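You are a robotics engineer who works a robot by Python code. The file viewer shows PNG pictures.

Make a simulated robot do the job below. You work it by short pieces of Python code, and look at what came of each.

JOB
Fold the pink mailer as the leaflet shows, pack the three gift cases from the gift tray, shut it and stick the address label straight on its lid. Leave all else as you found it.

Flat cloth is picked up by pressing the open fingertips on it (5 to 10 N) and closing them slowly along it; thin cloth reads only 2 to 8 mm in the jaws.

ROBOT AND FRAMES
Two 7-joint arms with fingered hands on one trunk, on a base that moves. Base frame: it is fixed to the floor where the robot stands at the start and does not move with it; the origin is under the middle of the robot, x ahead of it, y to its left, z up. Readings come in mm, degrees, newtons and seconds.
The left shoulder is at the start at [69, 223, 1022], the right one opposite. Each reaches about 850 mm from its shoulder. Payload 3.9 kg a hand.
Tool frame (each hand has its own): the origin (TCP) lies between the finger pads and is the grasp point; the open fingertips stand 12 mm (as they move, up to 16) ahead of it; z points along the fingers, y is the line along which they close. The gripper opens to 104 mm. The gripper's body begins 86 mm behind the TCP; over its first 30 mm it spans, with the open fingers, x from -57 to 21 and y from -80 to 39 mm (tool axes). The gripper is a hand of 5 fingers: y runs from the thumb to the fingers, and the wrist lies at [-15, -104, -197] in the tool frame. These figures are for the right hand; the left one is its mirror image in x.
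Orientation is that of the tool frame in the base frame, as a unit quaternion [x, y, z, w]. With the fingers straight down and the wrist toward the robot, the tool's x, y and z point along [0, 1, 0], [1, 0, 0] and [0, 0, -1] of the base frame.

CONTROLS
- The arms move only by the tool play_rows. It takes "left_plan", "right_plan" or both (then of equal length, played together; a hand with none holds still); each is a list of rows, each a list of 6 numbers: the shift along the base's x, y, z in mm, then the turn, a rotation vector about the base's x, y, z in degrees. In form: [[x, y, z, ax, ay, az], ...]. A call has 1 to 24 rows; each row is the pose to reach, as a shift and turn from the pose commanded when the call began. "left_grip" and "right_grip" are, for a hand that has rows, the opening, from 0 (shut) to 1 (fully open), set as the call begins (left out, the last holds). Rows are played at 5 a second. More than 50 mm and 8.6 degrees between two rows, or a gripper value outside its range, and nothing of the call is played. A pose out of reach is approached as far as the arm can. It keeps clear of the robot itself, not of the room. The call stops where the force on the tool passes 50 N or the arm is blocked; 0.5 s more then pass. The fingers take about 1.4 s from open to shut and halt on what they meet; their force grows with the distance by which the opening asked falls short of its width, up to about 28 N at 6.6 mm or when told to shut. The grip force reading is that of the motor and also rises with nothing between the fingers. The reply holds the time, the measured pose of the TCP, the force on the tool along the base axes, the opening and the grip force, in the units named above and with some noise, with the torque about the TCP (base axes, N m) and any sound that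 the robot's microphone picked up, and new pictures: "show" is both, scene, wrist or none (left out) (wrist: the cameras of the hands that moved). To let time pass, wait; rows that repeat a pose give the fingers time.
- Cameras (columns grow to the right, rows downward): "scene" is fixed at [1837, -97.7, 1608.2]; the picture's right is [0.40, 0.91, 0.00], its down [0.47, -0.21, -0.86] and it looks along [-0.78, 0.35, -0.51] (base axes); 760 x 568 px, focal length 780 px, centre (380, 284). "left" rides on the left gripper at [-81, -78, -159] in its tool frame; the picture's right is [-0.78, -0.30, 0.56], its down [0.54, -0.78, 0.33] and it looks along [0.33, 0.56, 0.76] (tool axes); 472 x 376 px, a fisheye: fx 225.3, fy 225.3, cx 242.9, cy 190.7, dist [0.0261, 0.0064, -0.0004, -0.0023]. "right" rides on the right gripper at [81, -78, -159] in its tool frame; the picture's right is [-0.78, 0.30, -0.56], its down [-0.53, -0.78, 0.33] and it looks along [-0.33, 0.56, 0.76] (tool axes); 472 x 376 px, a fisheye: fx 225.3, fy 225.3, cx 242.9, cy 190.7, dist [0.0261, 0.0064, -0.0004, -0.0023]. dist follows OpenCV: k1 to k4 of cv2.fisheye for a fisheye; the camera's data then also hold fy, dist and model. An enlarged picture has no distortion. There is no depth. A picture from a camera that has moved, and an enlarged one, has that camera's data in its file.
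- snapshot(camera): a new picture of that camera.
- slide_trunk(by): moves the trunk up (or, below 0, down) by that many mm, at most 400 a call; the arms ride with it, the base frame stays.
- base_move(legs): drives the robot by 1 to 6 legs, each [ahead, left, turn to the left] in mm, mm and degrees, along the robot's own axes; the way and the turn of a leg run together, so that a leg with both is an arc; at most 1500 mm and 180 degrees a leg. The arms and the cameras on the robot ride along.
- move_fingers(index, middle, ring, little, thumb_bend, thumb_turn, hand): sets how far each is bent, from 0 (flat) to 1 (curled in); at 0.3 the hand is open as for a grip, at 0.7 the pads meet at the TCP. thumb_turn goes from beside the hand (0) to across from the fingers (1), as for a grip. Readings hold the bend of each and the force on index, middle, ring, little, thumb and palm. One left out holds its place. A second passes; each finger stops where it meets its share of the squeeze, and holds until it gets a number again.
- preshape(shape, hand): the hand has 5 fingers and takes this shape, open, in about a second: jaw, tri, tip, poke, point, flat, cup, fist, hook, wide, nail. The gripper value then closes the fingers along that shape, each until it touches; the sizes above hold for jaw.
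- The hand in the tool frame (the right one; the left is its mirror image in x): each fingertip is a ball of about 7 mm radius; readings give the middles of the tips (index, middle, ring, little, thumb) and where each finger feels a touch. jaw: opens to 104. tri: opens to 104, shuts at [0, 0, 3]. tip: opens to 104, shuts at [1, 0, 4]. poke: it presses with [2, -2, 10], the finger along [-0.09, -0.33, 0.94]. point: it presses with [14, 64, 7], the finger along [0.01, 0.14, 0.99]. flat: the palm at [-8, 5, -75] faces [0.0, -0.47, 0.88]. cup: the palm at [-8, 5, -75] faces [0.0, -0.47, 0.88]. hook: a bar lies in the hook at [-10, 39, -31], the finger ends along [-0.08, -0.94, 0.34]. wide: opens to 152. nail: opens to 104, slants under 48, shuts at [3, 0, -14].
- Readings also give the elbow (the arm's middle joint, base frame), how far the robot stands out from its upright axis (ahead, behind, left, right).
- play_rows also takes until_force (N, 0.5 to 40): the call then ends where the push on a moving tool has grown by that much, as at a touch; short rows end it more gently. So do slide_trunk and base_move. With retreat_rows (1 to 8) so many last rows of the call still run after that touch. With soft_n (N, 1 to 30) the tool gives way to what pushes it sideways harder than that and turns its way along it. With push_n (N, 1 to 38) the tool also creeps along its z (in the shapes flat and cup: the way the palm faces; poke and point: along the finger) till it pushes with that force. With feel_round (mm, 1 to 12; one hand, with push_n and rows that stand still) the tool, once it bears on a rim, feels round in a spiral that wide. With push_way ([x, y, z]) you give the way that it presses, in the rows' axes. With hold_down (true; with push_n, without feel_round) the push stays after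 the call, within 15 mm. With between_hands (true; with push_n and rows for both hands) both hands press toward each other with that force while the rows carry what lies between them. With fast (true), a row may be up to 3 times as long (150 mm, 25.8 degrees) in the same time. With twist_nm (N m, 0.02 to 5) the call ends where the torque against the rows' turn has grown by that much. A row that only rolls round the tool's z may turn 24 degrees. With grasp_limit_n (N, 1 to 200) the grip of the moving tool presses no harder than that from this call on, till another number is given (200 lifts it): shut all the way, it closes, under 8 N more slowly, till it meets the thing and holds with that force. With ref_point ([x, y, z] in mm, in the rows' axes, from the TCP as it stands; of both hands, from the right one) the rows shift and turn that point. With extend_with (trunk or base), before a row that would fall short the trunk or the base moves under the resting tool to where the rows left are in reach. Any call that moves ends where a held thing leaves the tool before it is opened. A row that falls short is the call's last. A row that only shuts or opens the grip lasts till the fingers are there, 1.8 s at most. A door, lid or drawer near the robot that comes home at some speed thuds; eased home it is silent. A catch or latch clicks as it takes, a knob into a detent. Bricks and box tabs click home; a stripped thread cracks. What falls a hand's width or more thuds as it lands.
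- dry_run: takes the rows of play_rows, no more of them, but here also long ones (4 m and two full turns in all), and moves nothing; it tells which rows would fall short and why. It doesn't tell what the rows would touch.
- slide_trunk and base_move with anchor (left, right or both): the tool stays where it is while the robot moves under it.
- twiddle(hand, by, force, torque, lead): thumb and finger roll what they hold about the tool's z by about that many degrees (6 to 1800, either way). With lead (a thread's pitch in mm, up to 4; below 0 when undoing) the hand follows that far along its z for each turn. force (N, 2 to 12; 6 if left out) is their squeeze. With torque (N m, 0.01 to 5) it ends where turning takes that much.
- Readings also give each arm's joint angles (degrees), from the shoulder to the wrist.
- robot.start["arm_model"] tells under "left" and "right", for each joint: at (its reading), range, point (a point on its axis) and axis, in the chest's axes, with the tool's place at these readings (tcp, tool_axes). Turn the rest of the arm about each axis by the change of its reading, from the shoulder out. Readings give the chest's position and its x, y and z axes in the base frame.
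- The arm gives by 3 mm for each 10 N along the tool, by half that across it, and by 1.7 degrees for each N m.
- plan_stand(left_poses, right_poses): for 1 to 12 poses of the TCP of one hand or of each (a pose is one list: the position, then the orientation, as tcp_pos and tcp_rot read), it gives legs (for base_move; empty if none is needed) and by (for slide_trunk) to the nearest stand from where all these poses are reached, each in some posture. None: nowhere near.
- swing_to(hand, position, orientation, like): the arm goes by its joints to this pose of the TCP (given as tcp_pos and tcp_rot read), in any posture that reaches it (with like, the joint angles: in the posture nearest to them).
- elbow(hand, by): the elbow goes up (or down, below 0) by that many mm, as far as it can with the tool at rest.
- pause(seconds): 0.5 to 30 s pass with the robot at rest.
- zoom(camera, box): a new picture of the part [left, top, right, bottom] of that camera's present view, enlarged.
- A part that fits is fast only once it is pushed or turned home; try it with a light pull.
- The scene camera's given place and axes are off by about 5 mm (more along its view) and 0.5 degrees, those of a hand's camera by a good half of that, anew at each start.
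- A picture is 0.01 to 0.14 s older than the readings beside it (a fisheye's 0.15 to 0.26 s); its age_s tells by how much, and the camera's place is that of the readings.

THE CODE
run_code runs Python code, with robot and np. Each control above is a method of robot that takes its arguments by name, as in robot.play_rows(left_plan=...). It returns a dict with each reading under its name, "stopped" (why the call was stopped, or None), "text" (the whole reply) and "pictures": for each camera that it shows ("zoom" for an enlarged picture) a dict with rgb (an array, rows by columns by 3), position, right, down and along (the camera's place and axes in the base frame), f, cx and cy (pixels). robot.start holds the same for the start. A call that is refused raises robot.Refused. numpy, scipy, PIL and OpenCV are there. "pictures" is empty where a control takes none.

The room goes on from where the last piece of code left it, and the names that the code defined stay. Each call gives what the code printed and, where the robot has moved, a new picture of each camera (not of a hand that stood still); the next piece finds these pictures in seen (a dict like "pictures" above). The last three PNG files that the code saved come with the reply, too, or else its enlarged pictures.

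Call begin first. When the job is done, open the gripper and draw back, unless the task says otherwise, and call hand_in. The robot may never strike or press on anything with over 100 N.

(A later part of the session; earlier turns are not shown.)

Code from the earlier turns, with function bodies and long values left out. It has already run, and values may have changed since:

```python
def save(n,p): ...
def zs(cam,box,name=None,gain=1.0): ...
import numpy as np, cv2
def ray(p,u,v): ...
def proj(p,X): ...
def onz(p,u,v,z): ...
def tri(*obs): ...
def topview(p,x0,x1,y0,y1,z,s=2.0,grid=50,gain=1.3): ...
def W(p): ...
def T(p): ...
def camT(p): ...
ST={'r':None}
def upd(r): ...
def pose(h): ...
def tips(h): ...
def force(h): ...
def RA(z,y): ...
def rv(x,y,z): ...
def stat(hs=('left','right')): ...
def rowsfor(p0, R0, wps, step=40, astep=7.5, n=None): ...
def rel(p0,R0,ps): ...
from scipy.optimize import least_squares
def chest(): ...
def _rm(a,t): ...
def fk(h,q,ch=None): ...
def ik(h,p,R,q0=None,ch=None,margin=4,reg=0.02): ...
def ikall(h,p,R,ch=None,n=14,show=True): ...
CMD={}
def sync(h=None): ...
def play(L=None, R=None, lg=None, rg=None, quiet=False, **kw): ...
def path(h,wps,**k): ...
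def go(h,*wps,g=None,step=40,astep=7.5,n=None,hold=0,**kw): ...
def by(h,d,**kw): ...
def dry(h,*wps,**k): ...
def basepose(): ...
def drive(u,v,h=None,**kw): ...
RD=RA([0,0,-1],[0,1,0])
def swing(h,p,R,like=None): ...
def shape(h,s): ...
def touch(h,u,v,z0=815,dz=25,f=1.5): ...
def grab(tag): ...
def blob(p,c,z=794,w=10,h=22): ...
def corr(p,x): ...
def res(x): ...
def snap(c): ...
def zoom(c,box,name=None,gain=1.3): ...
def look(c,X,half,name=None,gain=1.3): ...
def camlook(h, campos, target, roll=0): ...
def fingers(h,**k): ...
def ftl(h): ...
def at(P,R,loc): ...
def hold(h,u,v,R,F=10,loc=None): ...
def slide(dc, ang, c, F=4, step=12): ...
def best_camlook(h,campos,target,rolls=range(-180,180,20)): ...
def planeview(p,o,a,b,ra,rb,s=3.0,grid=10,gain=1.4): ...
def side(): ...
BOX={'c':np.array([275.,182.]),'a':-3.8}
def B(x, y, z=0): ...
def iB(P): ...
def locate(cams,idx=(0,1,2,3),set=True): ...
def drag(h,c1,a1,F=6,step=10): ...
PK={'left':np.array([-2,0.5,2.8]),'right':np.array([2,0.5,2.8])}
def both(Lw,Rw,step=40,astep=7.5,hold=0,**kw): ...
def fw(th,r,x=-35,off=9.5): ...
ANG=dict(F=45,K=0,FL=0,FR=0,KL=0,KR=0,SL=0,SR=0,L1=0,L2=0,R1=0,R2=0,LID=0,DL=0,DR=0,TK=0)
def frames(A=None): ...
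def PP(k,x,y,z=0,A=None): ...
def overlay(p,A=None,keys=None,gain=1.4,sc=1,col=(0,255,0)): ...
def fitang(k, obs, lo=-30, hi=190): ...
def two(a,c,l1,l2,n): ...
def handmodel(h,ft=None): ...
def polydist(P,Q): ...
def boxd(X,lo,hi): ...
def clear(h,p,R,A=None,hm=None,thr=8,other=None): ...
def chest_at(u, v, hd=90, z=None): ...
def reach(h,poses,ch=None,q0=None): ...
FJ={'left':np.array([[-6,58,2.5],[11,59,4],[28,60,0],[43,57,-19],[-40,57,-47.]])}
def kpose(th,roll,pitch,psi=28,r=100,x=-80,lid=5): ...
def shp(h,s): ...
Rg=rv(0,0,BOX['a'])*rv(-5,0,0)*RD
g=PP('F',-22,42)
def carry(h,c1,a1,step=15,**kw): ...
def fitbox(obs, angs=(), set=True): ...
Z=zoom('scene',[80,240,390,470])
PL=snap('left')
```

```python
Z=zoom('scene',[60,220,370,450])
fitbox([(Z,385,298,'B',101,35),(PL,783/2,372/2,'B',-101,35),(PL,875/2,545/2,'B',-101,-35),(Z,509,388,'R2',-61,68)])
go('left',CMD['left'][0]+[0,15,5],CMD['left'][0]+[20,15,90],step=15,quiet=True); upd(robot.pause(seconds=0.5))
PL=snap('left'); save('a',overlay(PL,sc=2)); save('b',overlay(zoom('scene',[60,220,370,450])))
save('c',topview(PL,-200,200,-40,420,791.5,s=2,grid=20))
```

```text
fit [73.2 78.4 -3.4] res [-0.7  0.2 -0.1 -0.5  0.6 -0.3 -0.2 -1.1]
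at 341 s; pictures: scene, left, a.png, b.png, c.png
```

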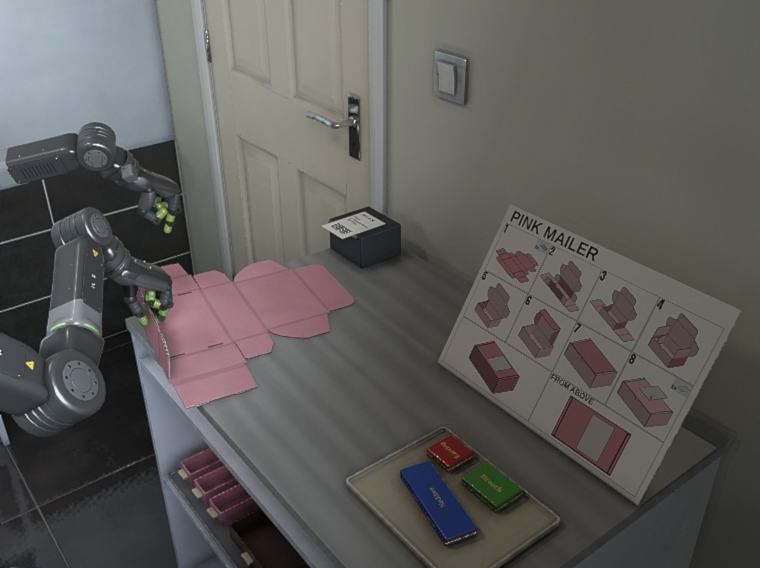

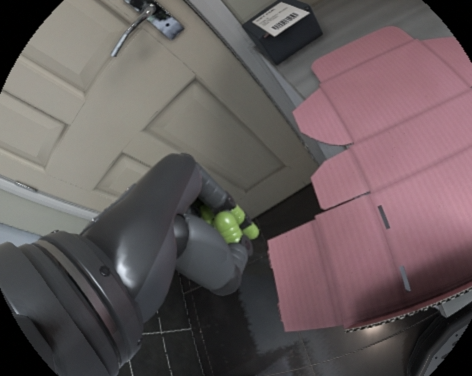

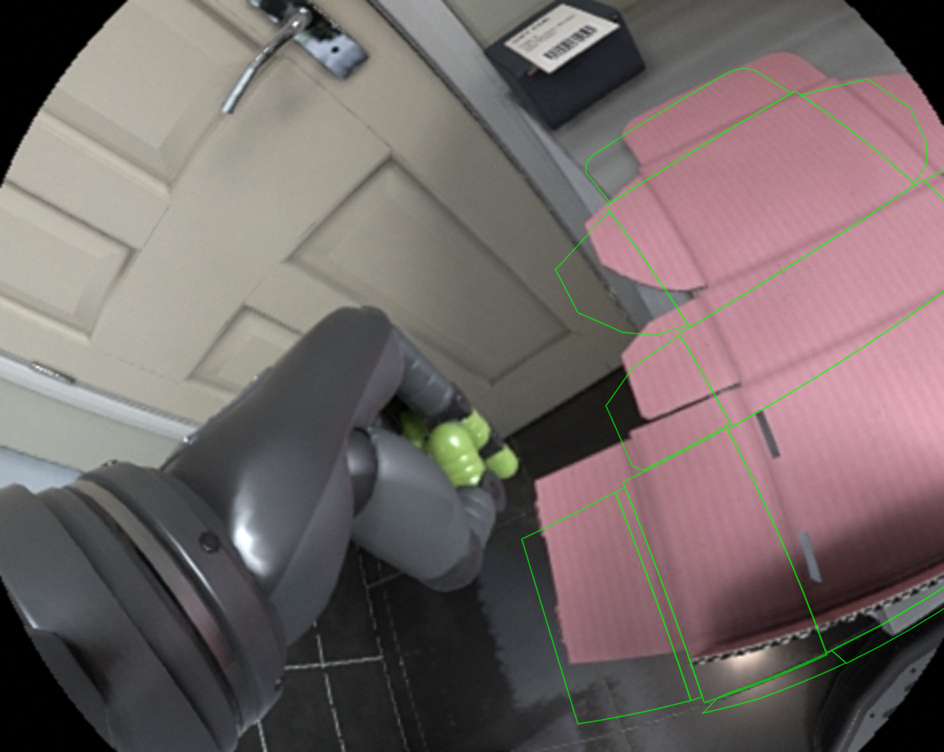

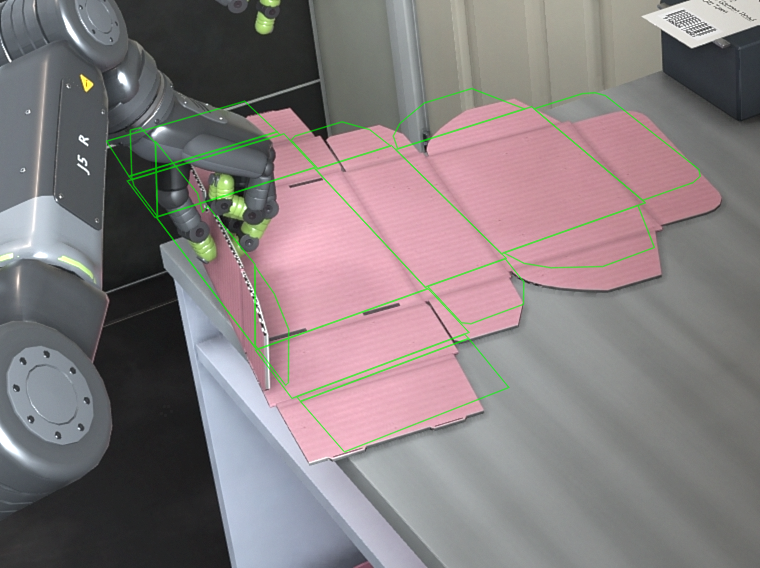

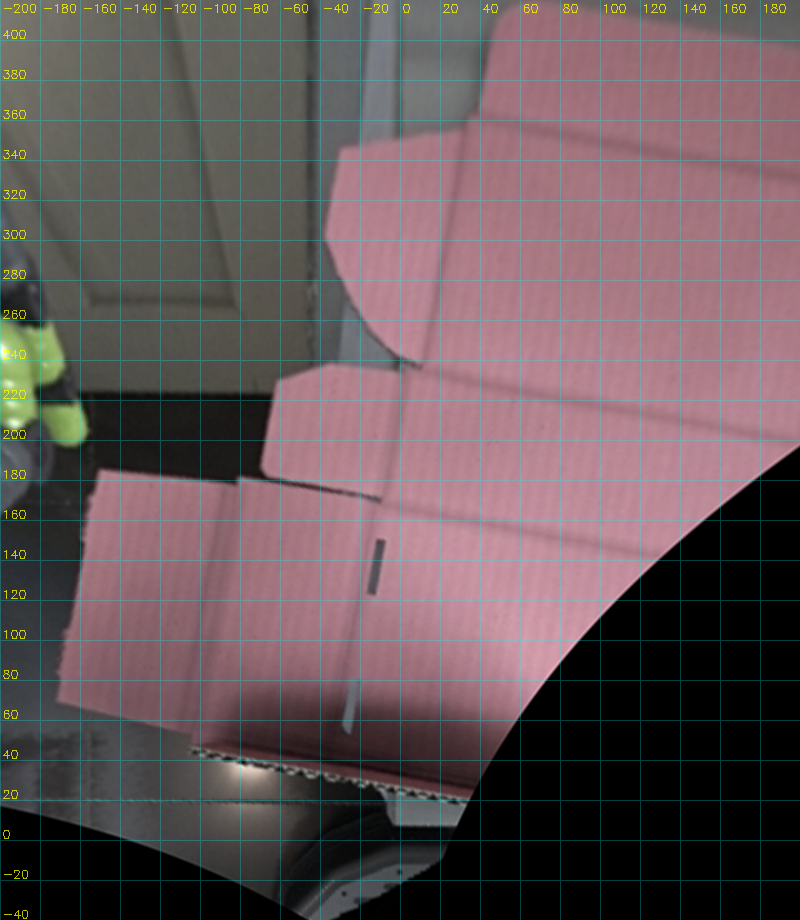

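```python
go('right',(CMD['right'][0]+[2,2,0],rv(0,0,13)*CMD['right'][1]),astep=2,hold=2)
r=go('right',CMD['right'][0],g=0.35,hold=6,quiet=True)
by('right',[0,0,70],step=20,quiet=True)
upd(robot.pause(seconds=0.5))
BOX['c']=np.array([71,80.]);BOX['a']=0
PL=snap('left'); save('c',topview(PL,-200,200,-40,420,793.5,s=2,grid=20)); save('b',overlay(zoom('scene',[60,220,370,450])))
```

```text
R p [ 92.2  19.7 833.6] z [0.02, -0.09, -1.0] y [-0.22, 0.97, -0.09] F [-0.   0.2  1. ] open 0.0 ff [5.9, 5.3, 0.0, 0.0, 11.4, 0.0] q [42, 7, -55, 95, 15, -89, 45]
   right joints allow a turn about the tool's z of: [50.0, -140.0]
at 347 s; pictures: scene, right, c.png, b.png
```

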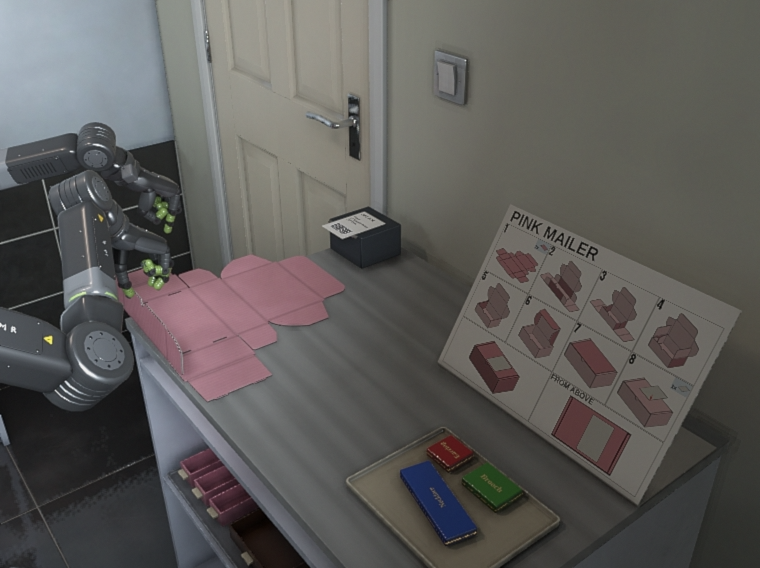

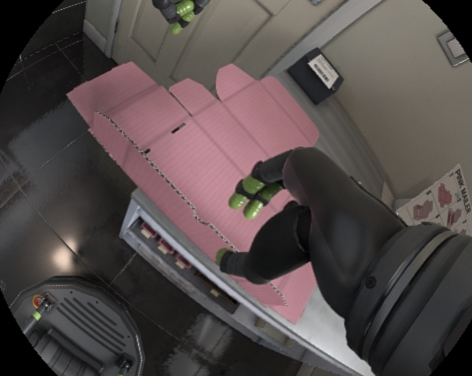

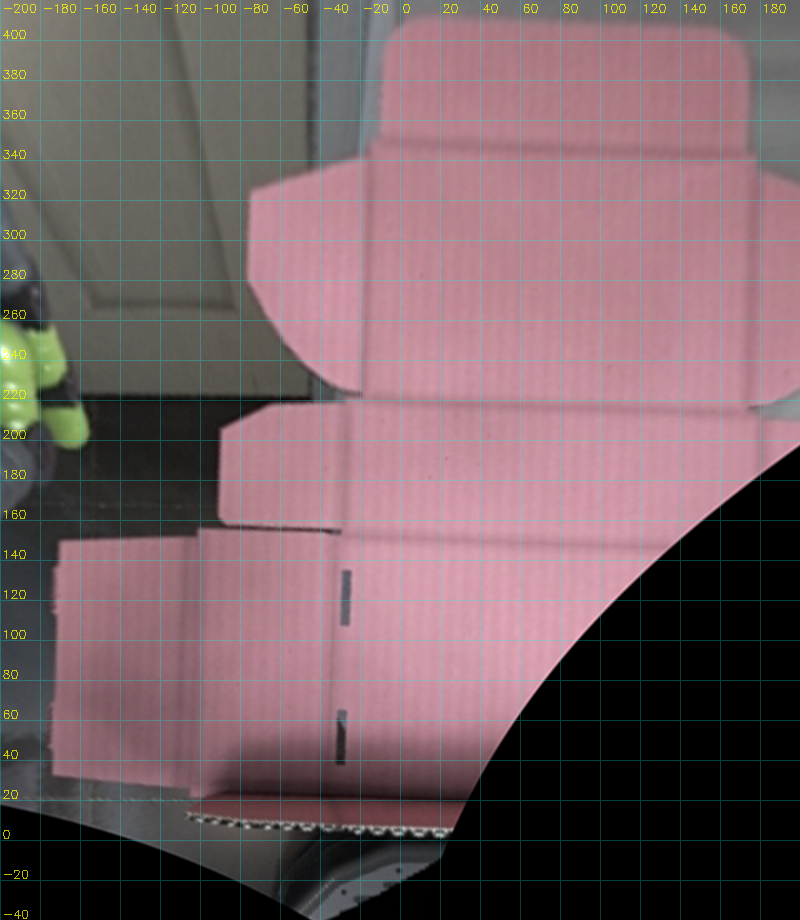

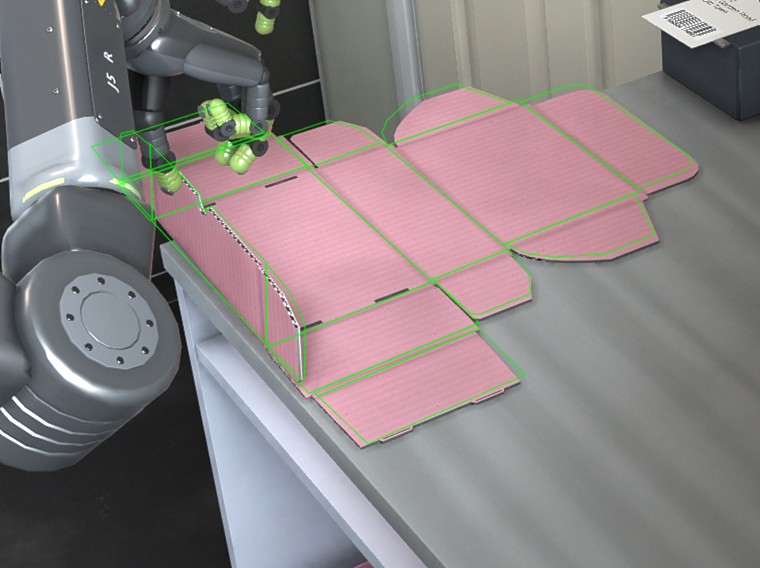

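```python
BOX['c']=np.array([73,83.]);BOX['a']=-1.8; locate([PL],idx=(0,1))
both([([-100,40,960],rv(0,0,-30)*RD)],[([200,10,960],RD)],quiet=True)
drive(15,-325)
shape('right','flat'); fingers('right',index=0.5,middle=0.5,ring=0.5,little=0.75); upd(robot.pause(seconds=0.7)); print(ST['r']['right_bend'],ftl('right'))
shape('left','flat'); fingers('left',index=0.65,middle=0.65,ring=0.65,little=0.65); upd(robot.pause(seconds=0.7)); print(ST['r']['left_bend'],ftl('left'))
stat()
hmR=handmodel('right'); hmL=handmodel('left'); FJ['left']=ftl('left')
for y,A in[(30,{'K':60}),(30,{'K':80,'LID':5}),(-25,{'K':125,'LID':8})]:
    R=rv(0,0,BOX['a'])*RD; p,R=at(B(-25,y,9.5),R,ftl('right')[1]); (pl,Rl),_=kpose(A['K'],min(A['K'],100),15,psi=22)
    print(y,A,clear('right',p,R,A,hmR,thr=12,other=(hmL,pl,Rl))); reach('right',[(p,R)])
(p,R),A=kpose(0,15,0,x=-92,psi=22); ikall('left',p+[0,0,-20],R);
```

```text
box [72.2 82.1 -2.3] res [ 0.   6.9 -0.  -0.3]
base [  13.6 -328.3   90.4] None [540.0, 366.0, 563.0, 407.0]
[0.36, 0.28, 0.37, 0.46, 0.32, 0.13] [[  7.6  51.8   4.1]
 [-11.1  61.4   8.6]
 [-28.7  49.9   3.4]
 [-61.4  36.7 -13.1]
 [ 40.3  55.6 -46.6]]
[0.65, 0.64, 0.65, 0.65, 0.34, 0.11] [[ -5.9  12.7   3.7]
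 [ 11.2  14.2   3.8]
 [ 27.9  14.6   0.5]
 [ 48.7  15.4 -11.7]
 [-40.5  56.6 -45.9]]
L p [-219.6  160.8  958.6] z [-0.0, 0.0, -1.0] y [0.5, 0.87, 0.0] F [-0.4 -0.5 -0.7] open 59.0 ff [0.1, 0.0, 0.0, 0.0, 0.0, 0.0] q [52, 54, -44, 110, 64, -72, 14]
R p [ 81.  132.2 956.4] z [0.0, 0.0, -1.0] y [-0.0, 1.0, 0.0] F [-1.5  0.6  0. ] open 50.1 ff [0.1, 0.0, 0.0, 0.0, 0.0, 0.0] q [52, 23, -51, 118, 26, -107, 58]
30 {'K': 60} {'B:mid': 12, 'B:ringD': 4, 'B:idxD': 0, 'B:midD': 0, 'table:ringD': 7, 'table:idxD': 3, 'table:midD': 2}
   [37, 20, -66, 112, 6, -94, 70] 0.0 0.0 elbow [ 327. -119.  935.]
30 {'K': 80, 'LID': 5} {'B:mid': 12, 'B:ringD': 4, 'B:idxD': 0, 'B:midD': 0, 'table:ringD': 7, 'table:idxD': 3, 'table:midD': 2}
   [37, 20, -66, 112, 6, -94, 70] 0.0 0.0 elbow [ 327. -119.  935.]
-25 {'K': 125, 'LID': 8} {'B:mid': 12, 'B:ringD': 4, 'B:idxD': 0, 'B:midD': 0, 'F:litD': -3, 'F:lit': 8, 'F:th': -10, 'LID:mid': 6, 'LID:ring': 7, 'LID:lit': 8, 'LID:palm': 5, 'LID:idx': 7, 'LID:thD': 11, 'TK:wrist': 1, 'table:ringD': 7, 'table:idxD': 3, 'table:midD': 2, 'hands:thD/ringD': 11}
   [34, 21, -70, 120, 2, -100, 74] 0.0 0.0 elbow [ 332. -137.  924.]
at 357 s; pictures: scene, right, left
```

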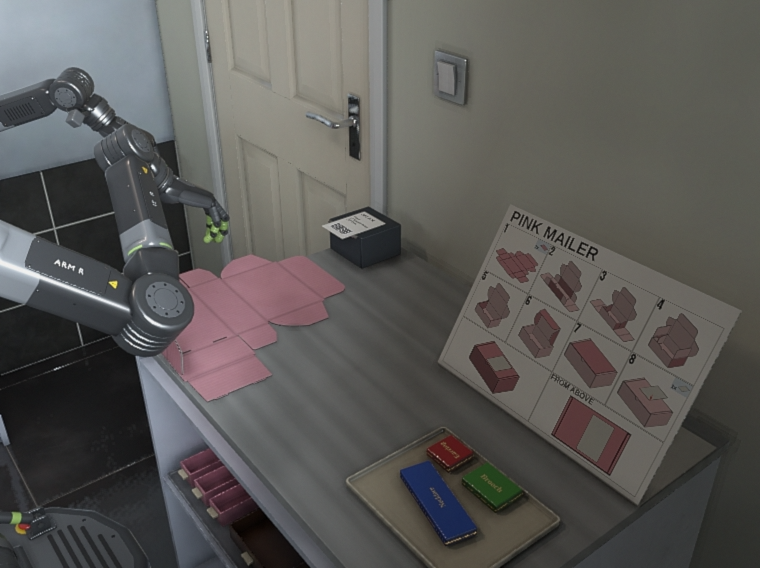

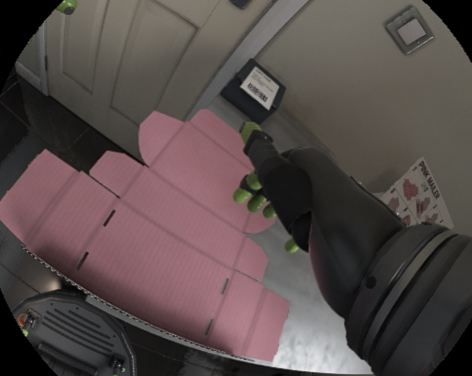

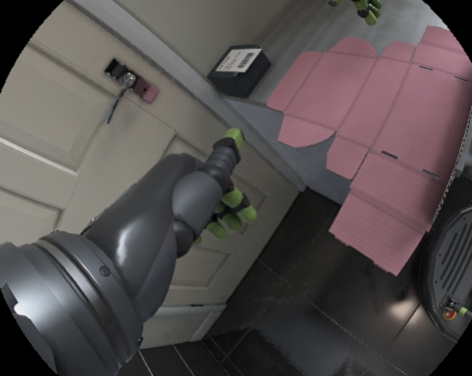

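```python
BOX['c']=np.array([73,83.]);BOX['a']=-1.8
r=upd(robot.slide_trunk(by=-70)); sync(); print(chest()[0])
shape('right','jaw'); fingers('right',thumb_turn=0.05,thumb_bend=0.3); print(ST['r']['right_bend'],ftl('right'))
fingers('right',index=0.55,middle=0.55,ring=0.55,little=0.55); upd(robot.pause(seconds=0.7)); print(ST['r']['right_bend'],ftl('right'))
stat()
ps=[]
for th,ro,pi,x in[(0,15,0,-98),(15,25,0,-88),(30,35,0,-80),(60,55,5,-80),(90,75,15,-80),(122,100,25,-80)]:
    (p,R),A=kpose(th,ro,pi,x=x,psi=22); ps.append((p,R))
ps=[(ps[0][0]+[0,0,-15],ps[0][1])]+ps
reach('left',ps,None,[46,11,-23,35,102,-79,60]);
```

```text
[  10.5 -328.7 1116.9]
[0.31, 0.3, 0.3, 0.31, 0.32, 0.85] [[  5.2  58.7   2.7]
 [-11.   58.5   4. ]
 [-28.5  59.2   1.1]
 [-42.3  57.3 -18.9]
 [ 22.3 -60.8   0.1]]
[0.52, 0.54, 0.55, 0.49, 0.28, 0.57] [[  7.2  29.3   4.5]
 [-11.7  26.8   4.2]
 [-29.   27.1  -0.2]
 [-44.4  36.1 -11.7]
 [ 60.6 -58.1 -13.8]]
L p [-220.9  160.4  890.7] z [-0.0, 0.0, -1.0] y [0.5, 0.87, 0.0] F [0.1 0.7 0. ] open 58.5 ff [0.0, 0.1, 0.0, 0.0, 0.0, 0.0] q [49, 53, -35, 115, 62, -77, 14]
R p [ 81.1 132.2 886.5] z [-0.0, 0.0, -1.0] y [-0.0, 1.0, 0.0] F [-0.5  0.3 -0.2] open 90.1 ff [0.0, 0.0, 0.0, 0.0, 0.0, 0.0] q [45, 13, -39, 121, 13, -114, 45]
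   [54, 8, -24, 25, 102, -82, 58] 0.0 0.0 elbow [-252.  -35.  915.]
   [52, 10, -24, 32, 102, -81, 63] 0.0 0.0 elbow [-261.  -42.  907.]
   [49, 11, -23, 45, 101, -77, 61] 0.0 0.0 elbow [-270.  -58.  892.]
   [45, 13, -22, 56, 100, -74, 59] 0.0 0.0 elbow [-277.  -73.  878.]
   [38, 17, -20, 77, 95, -69, 54] 0.0 0.0 elbow [-303. -106.  860.]
   [33, 23, -21, 96, 88, -66, 48] 0.0 0.0 elbow [-333. -134.  853.]
   [27, 28, -23, 110, 83, -64, 30] 0.0 0.0 elbow [-357. -165.  849.]
at 363 s; pictures: scene, right, left
```

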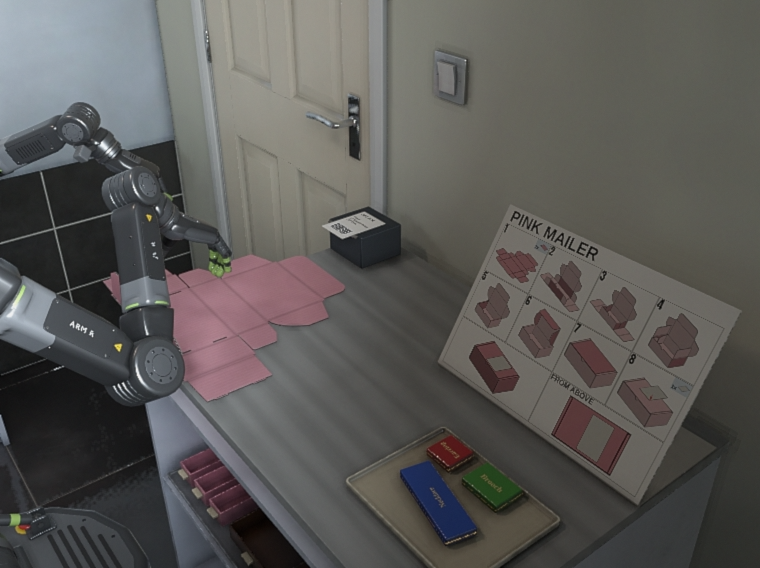

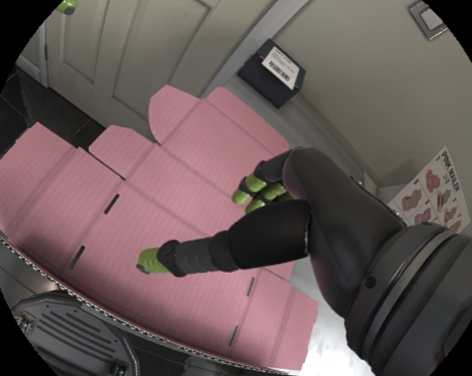

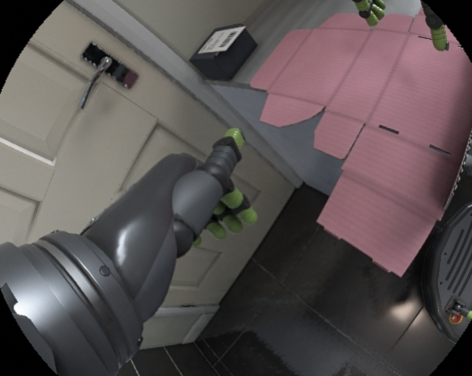

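```python
fingers('right',thumb_turn=0.97,thumb_bend=0.25); fingers('right',thumb_turn=0.97,thumb_bend=0.25); print(ST['r']['right_bend'],ftl('right'))
hmR=handmodel('right'); loc=ftl('right')[:2].mean(0)
R=rv(0,0,BOX['a'])*RD; p,R=at(B(-25,-22,9.5),R,loc); (pl,Rl),_=kpose(122,100,25,psi=22)
print(clear('right',p,R,{'K':122,'LID':8},hmR,thr=12,other=(hmL,pl,Rl))); print(clear('right',p+[0,0,30],R,{},hmR,thr=12))
go('right',(p+[0,0,85],R),quiet=True); go('right',p+[0,0,8],step=15,quiet=True)
hold('right',*B(-25,-22)[:2],R,F=20,loc=loc); print(iB(tips('right')))
p0,R0=ps[0]
pre=(p0+[-110,-10,-5],R0)
dry('left',([-250,190,900],CMD['left'][1]),(p0+[-130,-10,80],R0),pre)
```

```text
[0.55, 0.54, 0.55, 0.54, 0.26, 0.97] [[  5.9  26.1   3.9]
 [-11.7  26.8   4.2]
 [-29.   27.1  -0.2]
 [-43.2  30.3 -11.9]
 [  4.5 -63.8  -0.8]]
{'B:mid': 11, 'B:midD': 0, 'B:ringD': 4, 'B:idx': 11, 'B:idxD': 0, 'LID:mid': 6, 'LID:ring': 7, 'LID:lit': 9, 'LID:palm': 5, 'LID:idx': 7, 'TK:wrist': 8, 'table:ringD': 7, 'table:idxD': 3, 'table:midD': 2}
{}
R p [ 44.3  37.  803.3] z [-0.01, 0.03, -1.0] y [0.04, 1.0, 0.02] F [ 3.9  0.6 18.7] open 75.0 ff [13.8, 4.8, 0.0, 0.1, 0.0, 0.0] q [75, 25, -97, 130, 29, -101, 105]
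   right joints allow a turn about the tool's z of: [60.0, -80.0]
[ 38.8  63.1 799.9]
[[ -33.5  -21.     8.4]
 [ -16.3  -20.9    8.6]
 [   1.9  -20.    12.5]
 [  16.2  -17.2   24.1]
 [ -32.1 -110.7   11. ]]
every row is in reach
at 370 s; pictures: scene, right
```

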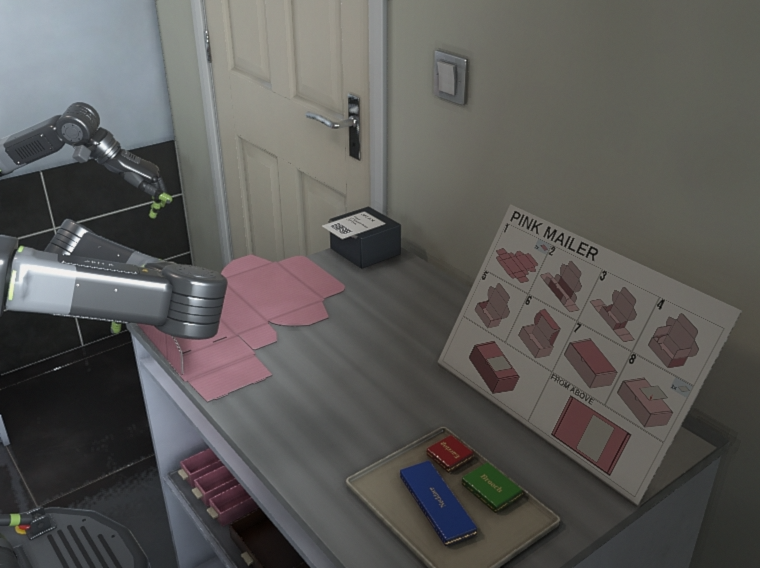

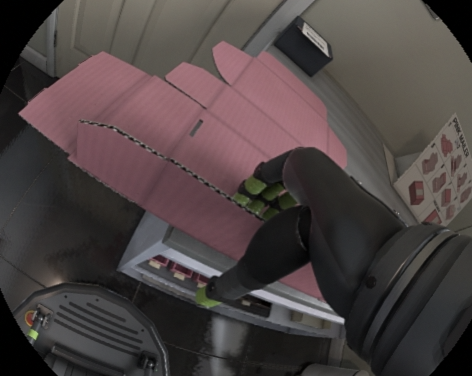

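```python
hmL=handmodel('left')
wp=[([-250,190,900],CMD['left'][1]),(p0+[-130,-10,80],R0),pre,(p0,R0)]
for p,R in path('left',wp):
    c=clear('left',p,R,{},hmL,thr=10)
    if c: print(p,c)
go('left',*wp[:3]); print(iB(tips('left')))
go('left',wp[3],step=15); print(iB(tips('left')))
PR=snap('right'); save('a',overlay(PR,sc=2))
```

```text
[-65.  257.8 784.9] {'DL:idxD': 9}
[-28.3 261.2 786.6] {'LID:idxD': 7, 'DL:idxD': 7}
L p [-140.3  251.3  782.2] z [0.92, -0.13, 0.37] y [0.39, 0.23, -0.89] F [-0.   0.2  0.5] open 58.5 ff [0.0, 0.1, 0.0, 0.0, 0.0, 0.1] q [64, 14, -26, 3, 105, -94, 44]
   left hand out of reach, approached as far as the arm can: row 24 (row 24: joint 4 at its end (1 is at the shoulder); short by 5.0 mm and 0.0 degrees) | left joints allow a turn about the tool's z of: [0.0, 0.0]
[[-209.4  169.7  -18.4]
 [-209.6  153.7  -23.5]
 [-212.5  138.   -29.4]
 [-223.5  119.2  -39.9]
 [-239.4  218.6  -66.3]]
L p [-27.5 259.1 789.4] z [0.92, -0.13, 0.36] y [0.38, 0.23, -0.89] F [0.  0.  0.3] open 58.5 ff [0.0, 0.1, 0.0, 0.1, 0.0, 0.1] q [52, 10, -26, 30, 104, -80, 61]
   left joints allow a turn about the tool's z of: [70.0, -10.0]
[[ -97.   181.1  -11.2]
 [ -97.1  165.   -16.3]
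 [-100.   149.3  -22.2]
 [-111.   130.6  -32.7]
 [-127.2  229.9  -59.1]]
at 378 s; pictures: scene, left, a.png
```

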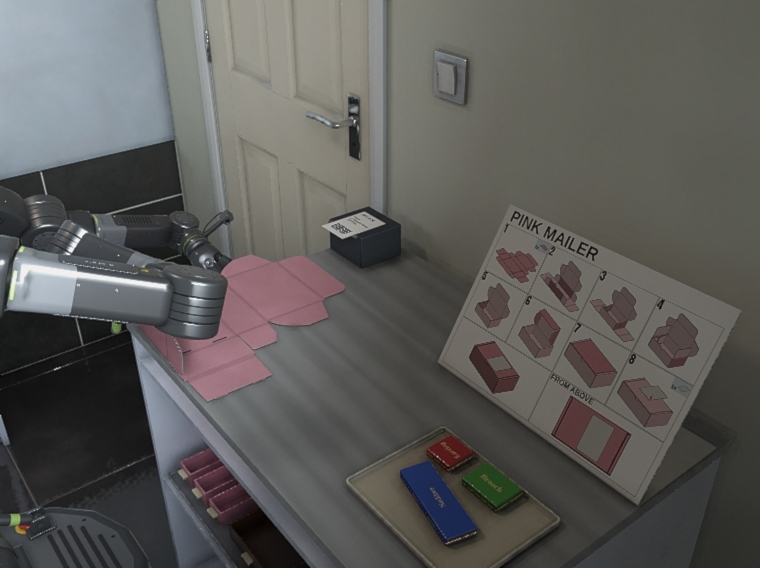

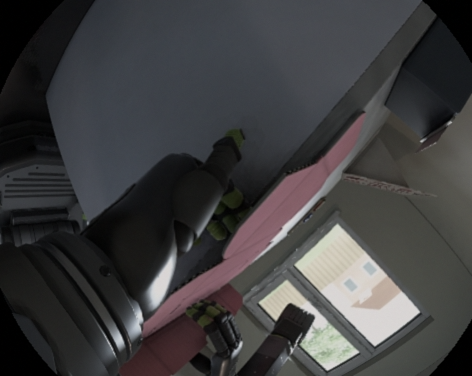

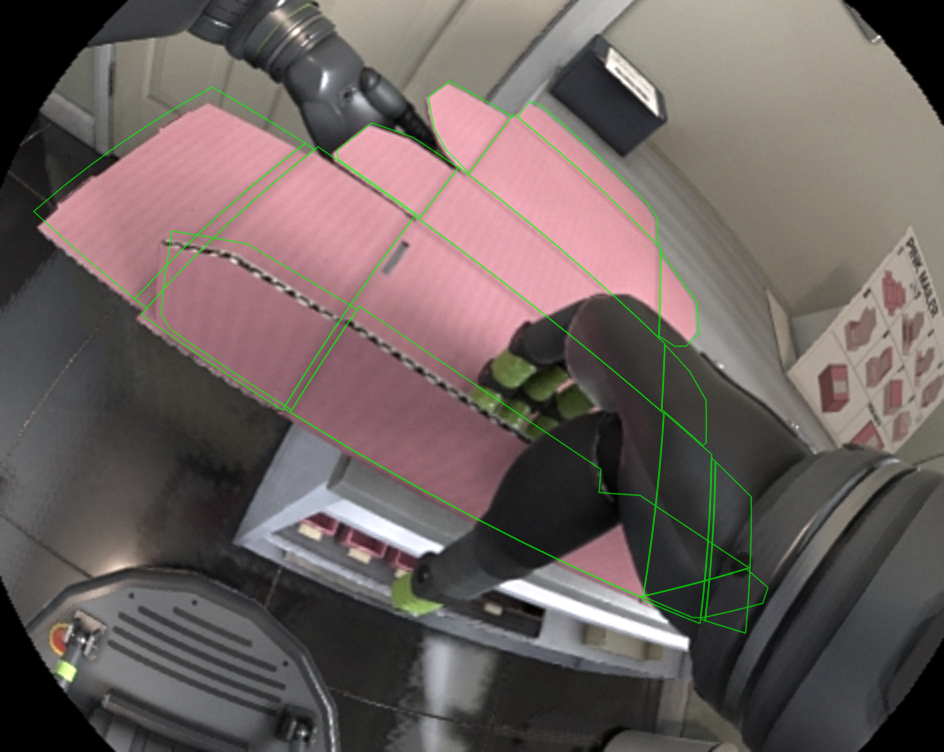

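```python
ANG['F']=fitang('F',[(PR,300/2,296/2),(PR,420/2,368/2)]); ANG['SL']=-4
def kp(th,**k):
    ro=np.interp(th,[0,15,30,60,90,122,140],[15,25,35,55,75,100,112]); pi=np.interp(th,[30,60,90,122],[0,5,15,25]); x=np.interp(th,[0,8,15,30],[-97,-95,-86,-76])
    return kpose(th,ro,pi,x=x,psi=22,**k)[0]
for th in[0,5,10,15,25,35,50,65,80]:
    rr=go('left',kp(th),step=6,astep=4,hold=1,quiet=True)
    print(th,iB(tips('left')[1]),rr['left_finger forces'],force('left'),'R',force('right'),iB(tips('right')[0]))
    if max(rr['left_finger forces'])>6 or rr['stopped']: break
ANG['K']=80; save('a',overlay(snap('right'),sc=2)); save('b',overlay(zoom('scene',[60,170,370,400])))
```

```text
F 93.5 rms 19.5
0 [-96.8 165.   -3.8] [1.3, 0.1, 0.0, 0.0, 0.0, 0.0] [ 0.7  0.7 -0.8] R [ 1.1  2.2 20.6] [-34.7 -20.7   8.9]
5 [-95.8 167.2   7.2] [1.4, 0.1, 0.0, 0.0, 0.0, 0.1] [ 0.3  0.8 -1.5] R [-0.1  2.  20.7] [-34.7 -20.7   8.9]
10 [-92.3 165.1  15.8] [1.8, 0.1, 0.0, 0.0, 0.0, 0.1] [ 1.3  0.4 -2.2] R [-0.6  2.1 20.5] [-34.7 -20.7   8.9]
15 [-83.7 161.4  25.4] [2.5, 0.0, 0.1, 0.0, 0.1, 0.0] [ 0.1  2.5 -2.6] R [-0.1  0.9 20.9] [-33.4 -20.8   8.9]
25 [-77.  160.4  38.7] [0.1, 1.8, 0.7, 0.1, 0.1, 0.0] [-0.9  0.8 -1.4] R [ 1.5  1.4 20.9] [-34.2 -20.8   9.2]
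35 [-73.8 153.5  56.1] [0.6, 0.5, 1.9, 0.1, 0.1, 0.1] [ 1.3  1.4 -3.3] R [ 0.4  0.5 19.9] [-33.9 -22.    9.1]
50 [-75.7 133.7  75.4] [0.0, 0.6, 2.1, 0.0, 0.0, 0.0] [-2.   2.9 -1. ] R [ 2.3  1.  20.9] [-35.3 -21.3   9.3]
65 [-76.2 115.2  91.9] [0.1, 0.3, 2.0, 0.5, 0.0, 0.0] [-0.5  4.2 -2.6] R [ 0.6  1.1 20.5] [-35.5 -21.4   9.2]
80 [-73.9  87.3 103.5] [0.1, 0.0, 0.5, 1.7, 0.1, 0.0] [ 1.   3.  -1.5] R [ 0.   2.3 20.4] [-34.3 -21.3   9. ]
at 392 s; pictures: scene, left, a.png, b.png
```

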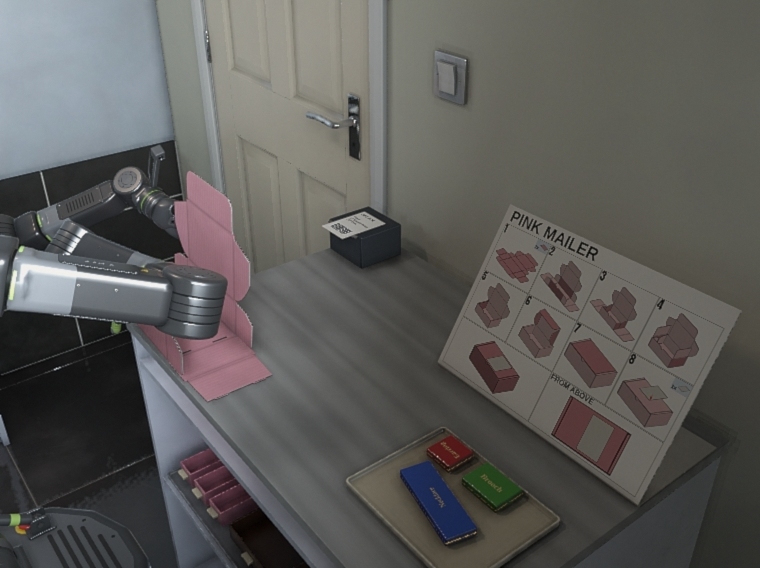

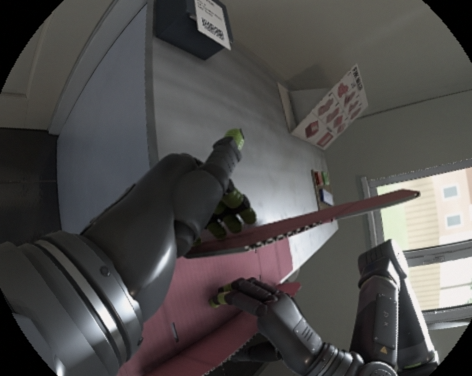

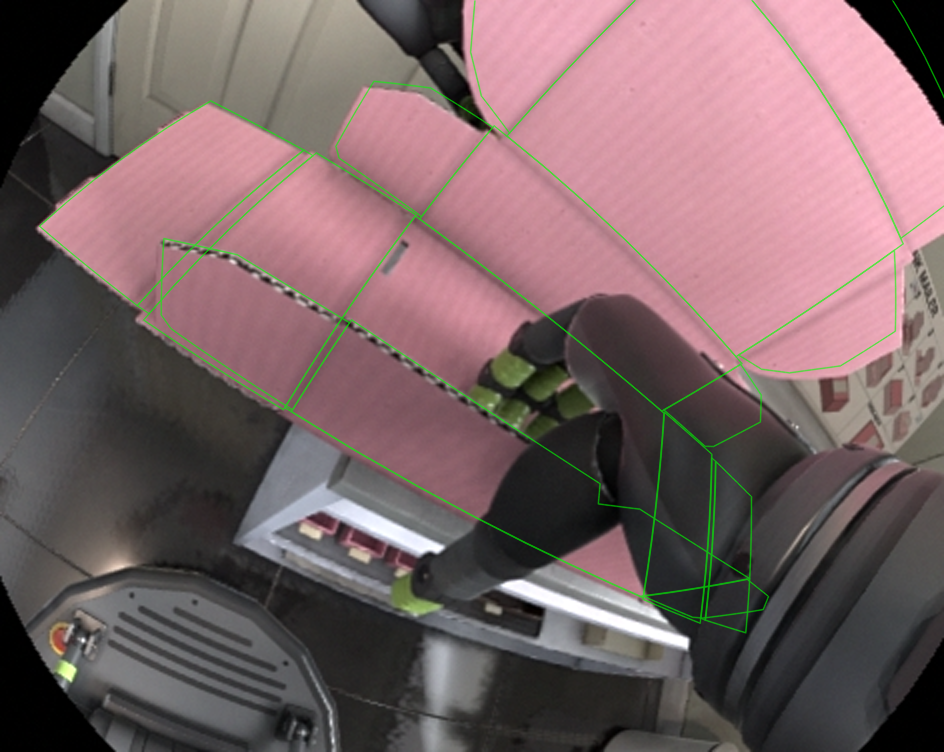

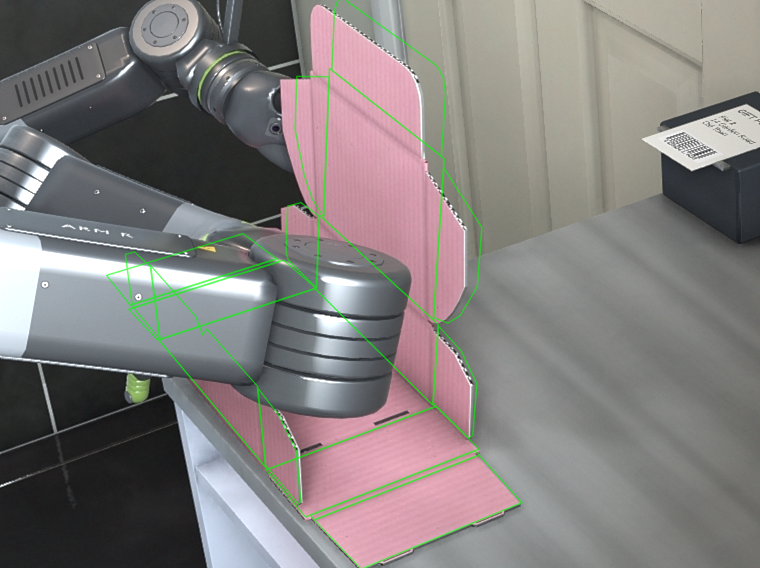

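```python
for th in[92,102,110,116,120]:
    rr=go('left',kp(th),step=6,astep=4,hold=1,quiet=True)
    print(th,iB(tips('left')[1]),rr['left_finger forces'],force('left'),'R',force('right'),rr['right_finger forces'])
    if max(rr['left_finger forces'])>6 or rr['stopped']: break
ANG['K']=120; Z1=zoom('scene',[60,150,370,380]); save('a',overlay(Z1)); P1=snap('right')
go('left',kp(105),kp(90),kp(72),step=6,astep=4,hold=2,quiet=True); upd(robot.pause(seconds=1.5)); stat(['left'])
ANG['K']=90; Z2=zoom('scene',[60,150,370,380]); save('b',overlay(Z2))
```

```text
92 [-76.8  66.5 107.5] [0.1, 0.0, 0.0, 2.9, 0.1, 0.1] [-0.7  2.7  0. ] R [ 0.4  2.1 20. ] [10.5, 9.7, 0.1, 0.0, 0.1, 0.0]
102 [-75.4  47.4 105.9] [0.0, 0.0, 0.9, 0.9, 0.1, 0.1] [-0.1  1.7  1.4] R [ 0.2  1.9 20.2] [10.9, 9.4, 0.1, 0.0, 0.0, 0.0]
110 [-75.4  36.   99.6] [0.0, 0.1, 1.6, 0.4, 0.0, 0.0] [0.6 2.5 0.5] R [-0.3  2.2 20.1] [10.1, 10.0, 0.0, 0.0, 0.1, 0.0]
116 [-76.8  24.7  98.6] [0.0, 0.0, 0.0, 1.8, 0.0, 0.0] [-1.4  1.9  0.4] R [-0.5  1.5 20.2] [10.0, 10.0, 0.0, 0.0, 0.1, 0.1]
120 [-74.6  18.   94.8] [0.0, 0.0, 1.9, 0.1, 0.0, 0.0] [-0.1  1.7  0.8] R [-0.6  1.6 19.1] [9.7, 10.1, 0.0, 0.0, 0.0, 0.0]
L p [ -5.3 180.7 905.5] z [0.93, -0.36, 0.03] y [0.33, 0.82, -0.47] F [-0.3 -0.   0.3] open 58.5 ff [0.0, 0.0, 0.0, 0.0, 0.0, 0.1] q [36, 21, -24, 87, 94, -64, 53]
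at 404 s; pictures: scene, left, a.png, b.png
```

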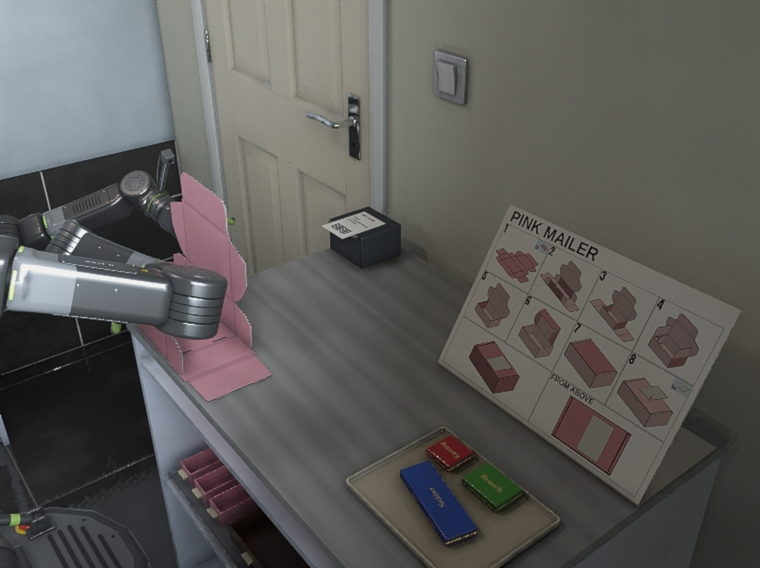

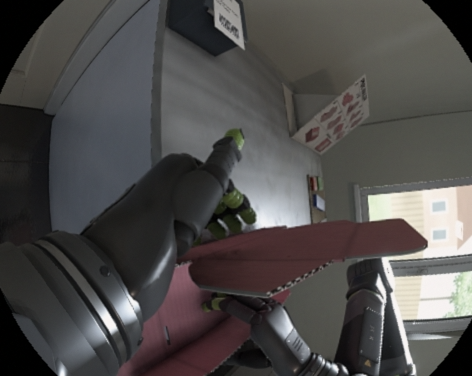

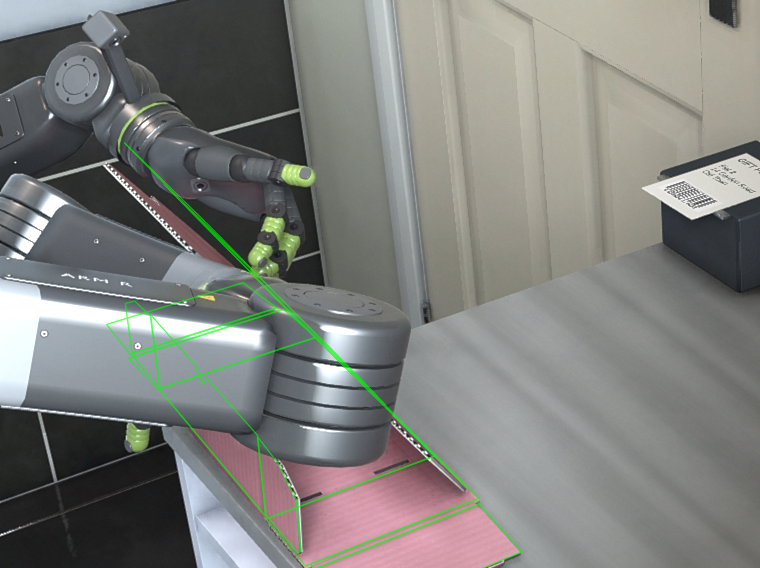

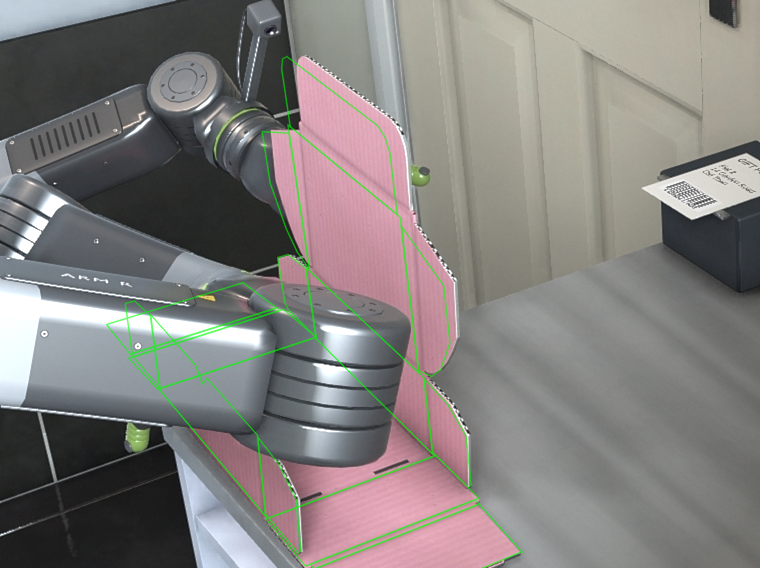

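```python
go('left',kp(90),kp(105),kp(116),step=8,astep=4,quiet=True); go('left',kp(122),step=3,hold=2)
go('left',kp(105),kp(90),kp(72),step=6,astep=4,hold=2,quiet=True)
p,R=CMD['left']; go('left',p+[-110,0,10],step=25,quiet=True)
go('left',([-190,120,930],rv(0,0,-50)*rv(20,0,0)*RD))
ANG['K']=88; Z2=zoom('scene',[60,150,370,380]); save('b',overlay(Z2)); PL=snap('left'); save('a',overlay(PL,sc=2))
```

```text
L p [ -7.8  87.6 896.9] z [0.8, -0.39, -0.45] y [0.43, 0.9, -0.01] F [0.8 1.1 1.3] open 58.5 ff [0.0, 0.0, 1.7, 0.0, 0.1, 0.0] q [29, 30, -26, 111, 84, -61, 32]
   left joints allow a turn about the tool's z of: [180.0, -180.0]
L p [-188.2  120.5  931.7] z [0.26, 0.22, -0.94] y [0.72, 0.6, 0.35] F [0.5 0.4 0.2] open 58.5 ff [0.0, 0.0, 0.0, 0.1, 0.0, 0.1] q [27, 51, -9, 123, 78, -66, -12]
   left joints allow a turn about the tool's z of: [180.0, -150.0]
at 419 s; pictures: scene, left, b.png, a.png
```

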